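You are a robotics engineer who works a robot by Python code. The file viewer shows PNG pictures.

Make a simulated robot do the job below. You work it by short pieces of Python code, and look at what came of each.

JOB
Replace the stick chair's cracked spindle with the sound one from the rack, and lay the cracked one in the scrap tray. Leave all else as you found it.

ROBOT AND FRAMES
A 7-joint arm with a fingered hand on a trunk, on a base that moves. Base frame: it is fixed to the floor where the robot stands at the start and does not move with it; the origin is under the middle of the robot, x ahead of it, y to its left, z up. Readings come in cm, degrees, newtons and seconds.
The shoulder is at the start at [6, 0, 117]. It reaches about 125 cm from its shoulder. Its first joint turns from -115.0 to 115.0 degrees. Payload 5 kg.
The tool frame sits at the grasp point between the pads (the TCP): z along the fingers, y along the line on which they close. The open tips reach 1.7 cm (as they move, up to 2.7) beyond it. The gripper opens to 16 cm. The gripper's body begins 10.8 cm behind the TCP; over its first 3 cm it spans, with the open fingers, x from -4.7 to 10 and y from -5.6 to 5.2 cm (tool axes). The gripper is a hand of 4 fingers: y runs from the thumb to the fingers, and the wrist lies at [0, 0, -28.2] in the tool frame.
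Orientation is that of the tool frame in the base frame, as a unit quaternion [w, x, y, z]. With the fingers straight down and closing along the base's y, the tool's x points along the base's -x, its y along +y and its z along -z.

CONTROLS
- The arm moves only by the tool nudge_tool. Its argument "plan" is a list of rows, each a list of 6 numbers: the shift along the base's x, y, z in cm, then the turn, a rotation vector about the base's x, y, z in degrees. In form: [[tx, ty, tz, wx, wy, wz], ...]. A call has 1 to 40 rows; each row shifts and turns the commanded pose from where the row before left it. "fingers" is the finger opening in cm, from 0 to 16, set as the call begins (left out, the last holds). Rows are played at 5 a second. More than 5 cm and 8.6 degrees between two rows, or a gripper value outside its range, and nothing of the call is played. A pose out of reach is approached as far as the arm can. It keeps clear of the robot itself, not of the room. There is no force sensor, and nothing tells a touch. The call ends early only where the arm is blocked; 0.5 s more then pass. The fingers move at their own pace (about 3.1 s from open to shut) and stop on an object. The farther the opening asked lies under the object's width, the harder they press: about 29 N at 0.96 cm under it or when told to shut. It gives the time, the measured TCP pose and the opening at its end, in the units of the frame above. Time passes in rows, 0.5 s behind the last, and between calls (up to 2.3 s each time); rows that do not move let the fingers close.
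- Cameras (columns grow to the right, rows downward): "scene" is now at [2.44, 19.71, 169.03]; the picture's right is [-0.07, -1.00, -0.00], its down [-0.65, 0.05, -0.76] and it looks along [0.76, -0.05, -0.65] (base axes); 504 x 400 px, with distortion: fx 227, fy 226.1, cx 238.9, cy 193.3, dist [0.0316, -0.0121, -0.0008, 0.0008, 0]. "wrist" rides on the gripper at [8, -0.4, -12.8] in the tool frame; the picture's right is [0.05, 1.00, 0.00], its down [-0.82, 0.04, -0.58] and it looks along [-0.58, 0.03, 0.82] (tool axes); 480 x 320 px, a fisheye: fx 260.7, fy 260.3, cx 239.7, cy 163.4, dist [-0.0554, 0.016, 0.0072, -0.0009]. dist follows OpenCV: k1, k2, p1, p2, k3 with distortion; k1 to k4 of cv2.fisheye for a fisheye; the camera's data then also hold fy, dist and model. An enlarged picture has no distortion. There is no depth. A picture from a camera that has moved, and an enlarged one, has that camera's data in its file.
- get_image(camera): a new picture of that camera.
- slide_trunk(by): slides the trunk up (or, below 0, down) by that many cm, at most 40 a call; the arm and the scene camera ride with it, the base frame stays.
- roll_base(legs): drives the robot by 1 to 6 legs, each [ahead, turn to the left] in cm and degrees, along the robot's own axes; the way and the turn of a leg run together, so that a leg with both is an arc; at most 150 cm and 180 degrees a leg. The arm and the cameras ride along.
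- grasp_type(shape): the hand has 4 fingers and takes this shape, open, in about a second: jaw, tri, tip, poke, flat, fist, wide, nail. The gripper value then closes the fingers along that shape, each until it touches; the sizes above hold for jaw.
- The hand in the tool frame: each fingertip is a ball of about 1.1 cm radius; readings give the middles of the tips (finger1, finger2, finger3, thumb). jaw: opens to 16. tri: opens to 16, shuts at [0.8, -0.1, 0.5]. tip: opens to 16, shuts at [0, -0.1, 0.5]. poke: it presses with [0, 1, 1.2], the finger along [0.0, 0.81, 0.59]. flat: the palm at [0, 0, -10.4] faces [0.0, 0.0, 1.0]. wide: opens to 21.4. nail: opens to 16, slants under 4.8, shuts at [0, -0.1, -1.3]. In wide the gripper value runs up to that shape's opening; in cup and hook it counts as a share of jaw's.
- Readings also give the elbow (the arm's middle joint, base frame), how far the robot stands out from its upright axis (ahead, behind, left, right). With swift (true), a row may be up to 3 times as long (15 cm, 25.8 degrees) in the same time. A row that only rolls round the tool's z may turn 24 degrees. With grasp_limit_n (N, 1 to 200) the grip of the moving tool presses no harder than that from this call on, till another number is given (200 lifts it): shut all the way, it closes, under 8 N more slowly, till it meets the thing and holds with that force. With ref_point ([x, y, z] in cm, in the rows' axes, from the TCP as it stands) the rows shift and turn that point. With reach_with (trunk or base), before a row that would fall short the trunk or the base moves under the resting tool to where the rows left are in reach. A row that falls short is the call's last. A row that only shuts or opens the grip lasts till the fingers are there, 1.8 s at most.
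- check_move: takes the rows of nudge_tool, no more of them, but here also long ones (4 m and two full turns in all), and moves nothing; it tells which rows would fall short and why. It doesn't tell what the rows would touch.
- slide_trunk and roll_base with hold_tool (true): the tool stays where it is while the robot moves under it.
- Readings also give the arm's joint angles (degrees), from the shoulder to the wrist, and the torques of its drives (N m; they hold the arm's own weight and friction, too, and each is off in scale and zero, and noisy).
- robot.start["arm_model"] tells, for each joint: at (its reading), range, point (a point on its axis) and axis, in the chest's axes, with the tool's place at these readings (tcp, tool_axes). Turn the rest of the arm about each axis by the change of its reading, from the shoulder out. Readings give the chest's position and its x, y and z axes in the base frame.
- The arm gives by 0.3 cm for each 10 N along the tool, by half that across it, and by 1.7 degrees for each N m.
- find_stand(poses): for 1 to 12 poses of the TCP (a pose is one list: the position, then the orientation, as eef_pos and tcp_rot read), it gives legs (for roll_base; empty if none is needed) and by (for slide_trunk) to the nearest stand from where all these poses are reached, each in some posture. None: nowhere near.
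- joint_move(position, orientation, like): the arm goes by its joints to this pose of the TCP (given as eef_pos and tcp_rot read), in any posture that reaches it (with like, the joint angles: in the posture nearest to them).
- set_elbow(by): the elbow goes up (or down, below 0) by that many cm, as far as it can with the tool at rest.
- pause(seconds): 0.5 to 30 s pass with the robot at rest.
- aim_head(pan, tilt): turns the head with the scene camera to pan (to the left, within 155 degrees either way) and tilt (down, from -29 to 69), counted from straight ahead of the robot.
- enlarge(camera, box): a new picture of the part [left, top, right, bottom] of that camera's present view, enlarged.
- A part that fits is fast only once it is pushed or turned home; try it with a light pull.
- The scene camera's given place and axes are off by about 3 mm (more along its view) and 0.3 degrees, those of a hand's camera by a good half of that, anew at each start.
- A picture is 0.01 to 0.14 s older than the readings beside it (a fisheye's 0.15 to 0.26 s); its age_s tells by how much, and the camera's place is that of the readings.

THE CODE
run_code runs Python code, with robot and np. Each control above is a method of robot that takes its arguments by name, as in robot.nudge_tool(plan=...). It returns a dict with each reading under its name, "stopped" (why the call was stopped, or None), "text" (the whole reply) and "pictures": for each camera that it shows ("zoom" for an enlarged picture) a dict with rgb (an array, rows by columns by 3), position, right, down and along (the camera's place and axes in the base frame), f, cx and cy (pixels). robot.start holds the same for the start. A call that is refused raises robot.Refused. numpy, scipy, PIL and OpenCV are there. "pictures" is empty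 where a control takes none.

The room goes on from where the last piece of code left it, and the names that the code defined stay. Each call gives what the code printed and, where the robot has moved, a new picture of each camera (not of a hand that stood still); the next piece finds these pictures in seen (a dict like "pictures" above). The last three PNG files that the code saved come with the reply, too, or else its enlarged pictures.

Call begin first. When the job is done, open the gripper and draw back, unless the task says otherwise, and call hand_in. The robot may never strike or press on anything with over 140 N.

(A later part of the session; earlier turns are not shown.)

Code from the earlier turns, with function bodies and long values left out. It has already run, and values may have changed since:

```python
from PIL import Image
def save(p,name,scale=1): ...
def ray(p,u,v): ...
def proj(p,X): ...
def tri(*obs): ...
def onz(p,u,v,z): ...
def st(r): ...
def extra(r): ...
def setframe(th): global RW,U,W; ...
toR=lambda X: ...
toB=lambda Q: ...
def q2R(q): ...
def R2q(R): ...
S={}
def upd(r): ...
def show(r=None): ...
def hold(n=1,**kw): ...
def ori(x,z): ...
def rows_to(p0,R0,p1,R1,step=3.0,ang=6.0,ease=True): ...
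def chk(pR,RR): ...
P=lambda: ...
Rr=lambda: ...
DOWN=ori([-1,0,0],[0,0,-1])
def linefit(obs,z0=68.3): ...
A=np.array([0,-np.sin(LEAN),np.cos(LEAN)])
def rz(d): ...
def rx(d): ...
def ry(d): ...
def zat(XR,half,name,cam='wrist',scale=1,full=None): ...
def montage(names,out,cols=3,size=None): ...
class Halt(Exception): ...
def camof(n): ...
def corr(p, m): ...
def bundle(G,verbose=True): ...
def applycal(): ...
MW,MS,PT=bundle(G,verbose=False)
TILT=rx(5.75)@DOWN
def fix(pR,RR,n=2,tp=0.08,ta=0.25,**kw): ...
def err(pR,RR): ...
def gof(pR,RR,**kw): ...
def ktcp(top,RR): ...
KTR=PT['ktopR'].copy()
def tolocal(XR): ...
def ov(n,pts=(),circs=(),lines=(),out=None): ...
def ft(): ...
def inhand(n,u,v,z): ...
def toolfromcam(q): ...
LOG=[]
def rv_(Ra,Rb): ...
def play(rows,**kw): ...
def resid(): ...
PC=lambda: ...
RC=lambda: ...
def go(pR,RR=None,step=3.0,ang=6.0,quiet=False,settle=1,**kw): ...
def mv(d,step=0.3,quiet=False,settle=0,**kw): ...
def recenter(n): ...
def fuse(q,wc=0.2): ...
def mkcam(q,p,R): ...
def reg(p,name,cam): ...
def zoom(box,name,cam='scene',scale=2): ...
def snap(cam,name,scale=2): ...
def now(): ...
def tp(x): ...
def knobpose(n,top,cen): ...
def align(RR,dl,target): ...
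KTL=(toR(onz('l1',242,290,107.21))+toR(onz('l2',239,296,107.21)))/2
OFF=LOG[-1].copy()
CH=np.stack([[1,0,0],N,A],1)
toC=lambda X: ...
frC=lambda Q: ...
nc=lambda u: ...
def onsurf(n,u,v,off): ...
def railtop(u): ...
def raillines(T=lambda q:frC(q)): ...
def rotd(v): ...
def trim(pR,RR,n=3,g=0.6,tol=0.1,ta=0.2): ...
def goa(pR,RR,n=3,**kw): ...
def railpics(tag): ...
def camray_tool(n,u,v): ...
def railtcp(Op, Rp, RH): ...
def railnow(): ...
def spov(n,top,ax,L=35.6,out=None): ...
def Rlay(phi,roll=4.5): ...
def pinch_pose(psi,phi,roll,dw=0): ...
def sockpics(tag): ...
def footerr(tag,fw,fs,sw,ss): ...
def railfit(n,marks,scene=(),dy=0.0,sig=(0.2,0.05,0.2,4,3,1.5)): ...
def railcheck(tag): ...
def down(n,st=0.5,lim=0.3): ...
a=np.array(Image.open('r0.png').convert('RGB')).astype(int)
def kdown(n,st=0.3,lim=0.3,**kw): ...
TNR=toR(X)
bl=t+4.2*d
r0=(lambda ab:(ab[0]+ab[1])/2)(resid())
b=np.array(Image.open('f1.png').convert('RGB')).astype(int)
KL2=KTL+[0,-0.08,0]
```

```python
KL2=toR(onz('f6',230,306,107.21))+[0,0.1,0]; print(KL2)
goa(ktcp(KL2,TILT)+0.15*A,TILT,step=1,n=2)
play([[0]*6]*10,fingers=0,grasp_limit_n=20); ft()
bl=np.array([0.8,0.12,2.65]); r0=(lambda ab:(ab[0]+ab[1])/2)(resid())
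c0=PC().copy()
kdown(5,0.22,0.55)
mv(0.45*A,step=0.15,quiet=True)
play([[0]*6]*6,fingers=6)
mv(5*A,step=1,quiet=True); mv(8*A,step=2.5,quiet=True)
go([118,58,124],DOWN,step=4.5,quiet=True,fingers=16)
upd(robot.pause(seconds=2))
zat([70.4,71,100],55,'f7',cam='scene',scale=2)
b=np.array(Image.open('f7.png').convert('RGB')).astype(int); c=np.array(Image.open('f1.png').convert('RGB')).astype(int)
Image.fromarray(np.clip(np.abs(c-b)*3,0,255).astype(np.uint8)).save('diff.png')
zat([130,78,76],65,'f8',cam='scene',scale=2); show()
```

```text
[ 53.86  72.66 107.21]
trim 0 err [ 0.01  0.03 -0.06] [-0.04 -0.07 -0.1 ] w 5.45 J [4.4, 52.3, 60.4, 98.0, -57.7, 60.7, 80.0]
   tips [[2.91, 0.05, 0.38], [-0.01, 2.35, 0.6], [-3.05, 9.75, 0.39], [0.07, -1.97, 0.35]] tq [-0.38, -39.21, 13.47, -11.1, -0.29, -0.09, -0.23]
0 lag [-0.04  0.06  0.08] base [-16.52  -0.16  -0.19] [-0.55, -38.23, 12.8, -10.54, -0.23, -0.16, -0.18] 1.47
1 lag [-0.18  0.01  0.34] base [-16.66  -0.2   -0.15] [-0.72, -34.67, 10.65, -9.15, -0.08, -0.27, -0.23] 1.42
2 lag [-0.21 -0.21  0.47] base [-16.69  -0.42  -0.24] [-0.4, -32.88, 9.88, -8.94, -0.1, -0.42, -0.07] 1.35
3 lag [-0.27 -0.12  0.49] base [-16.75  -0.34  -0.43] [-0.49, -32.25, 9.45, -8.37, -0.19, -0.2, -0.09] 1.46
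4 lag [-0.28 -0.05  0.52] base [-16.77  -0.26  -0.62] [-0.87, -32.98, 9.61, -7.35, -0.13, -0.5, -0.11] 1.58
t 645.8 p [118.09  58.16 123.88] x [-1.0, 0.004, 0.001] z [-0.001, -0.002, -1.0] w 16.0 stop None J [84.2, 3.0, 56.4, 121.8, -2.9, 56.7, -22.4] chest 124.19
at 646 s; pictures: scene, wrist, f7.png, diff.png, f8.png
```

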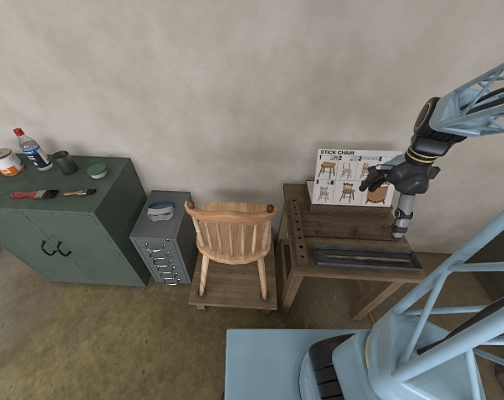

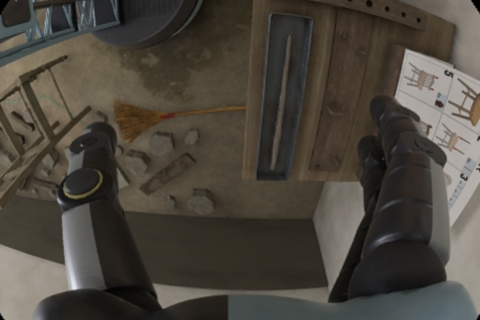

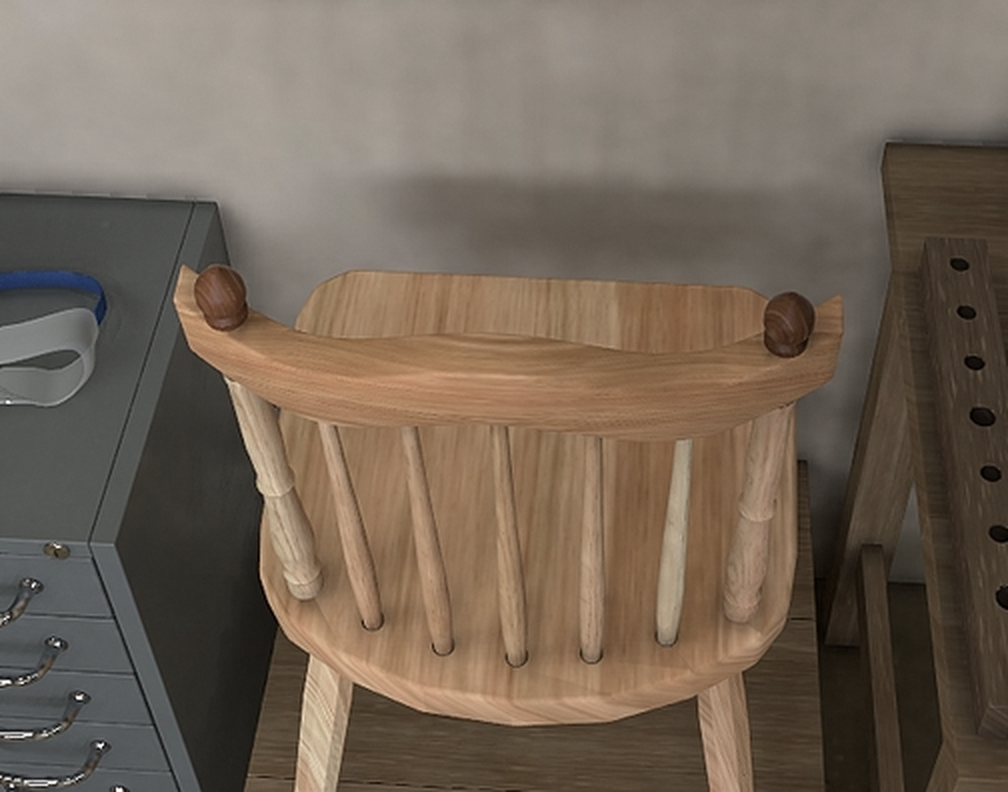

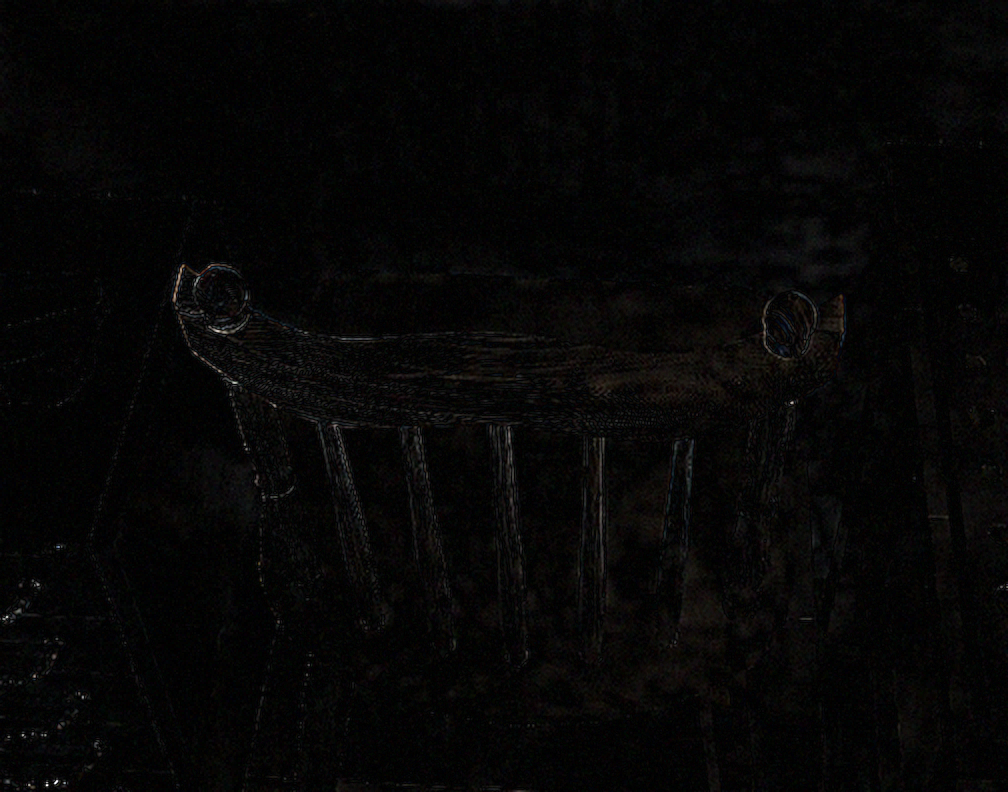

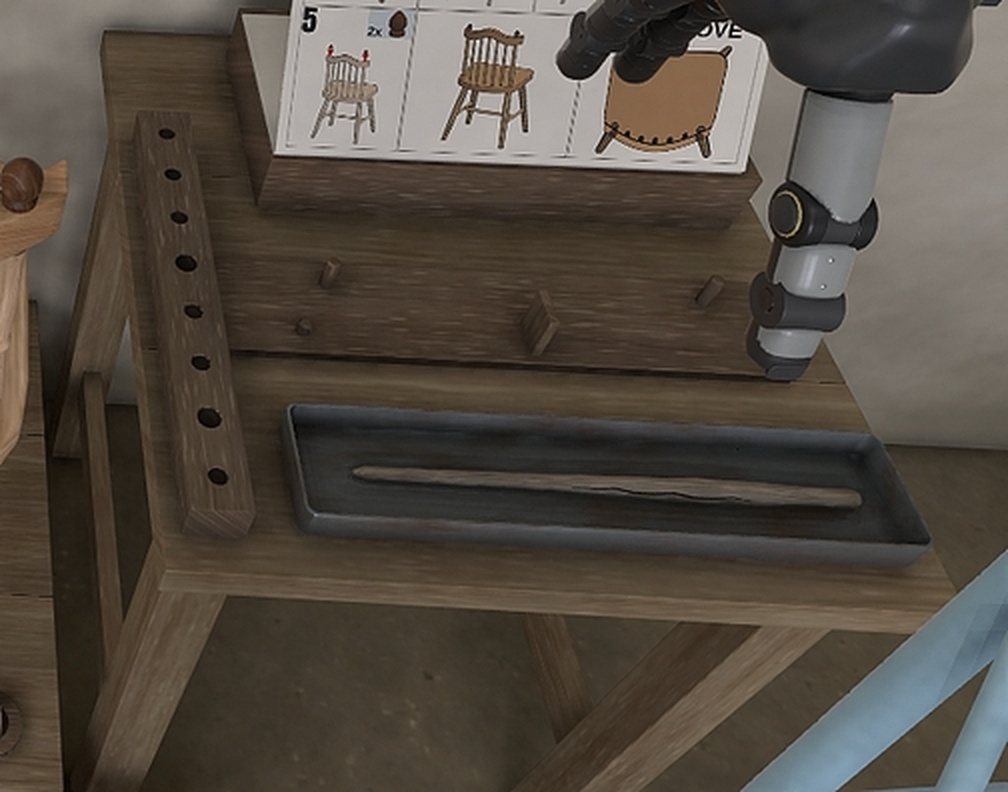

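Request:
hand_in()

```text
Handed in.
```

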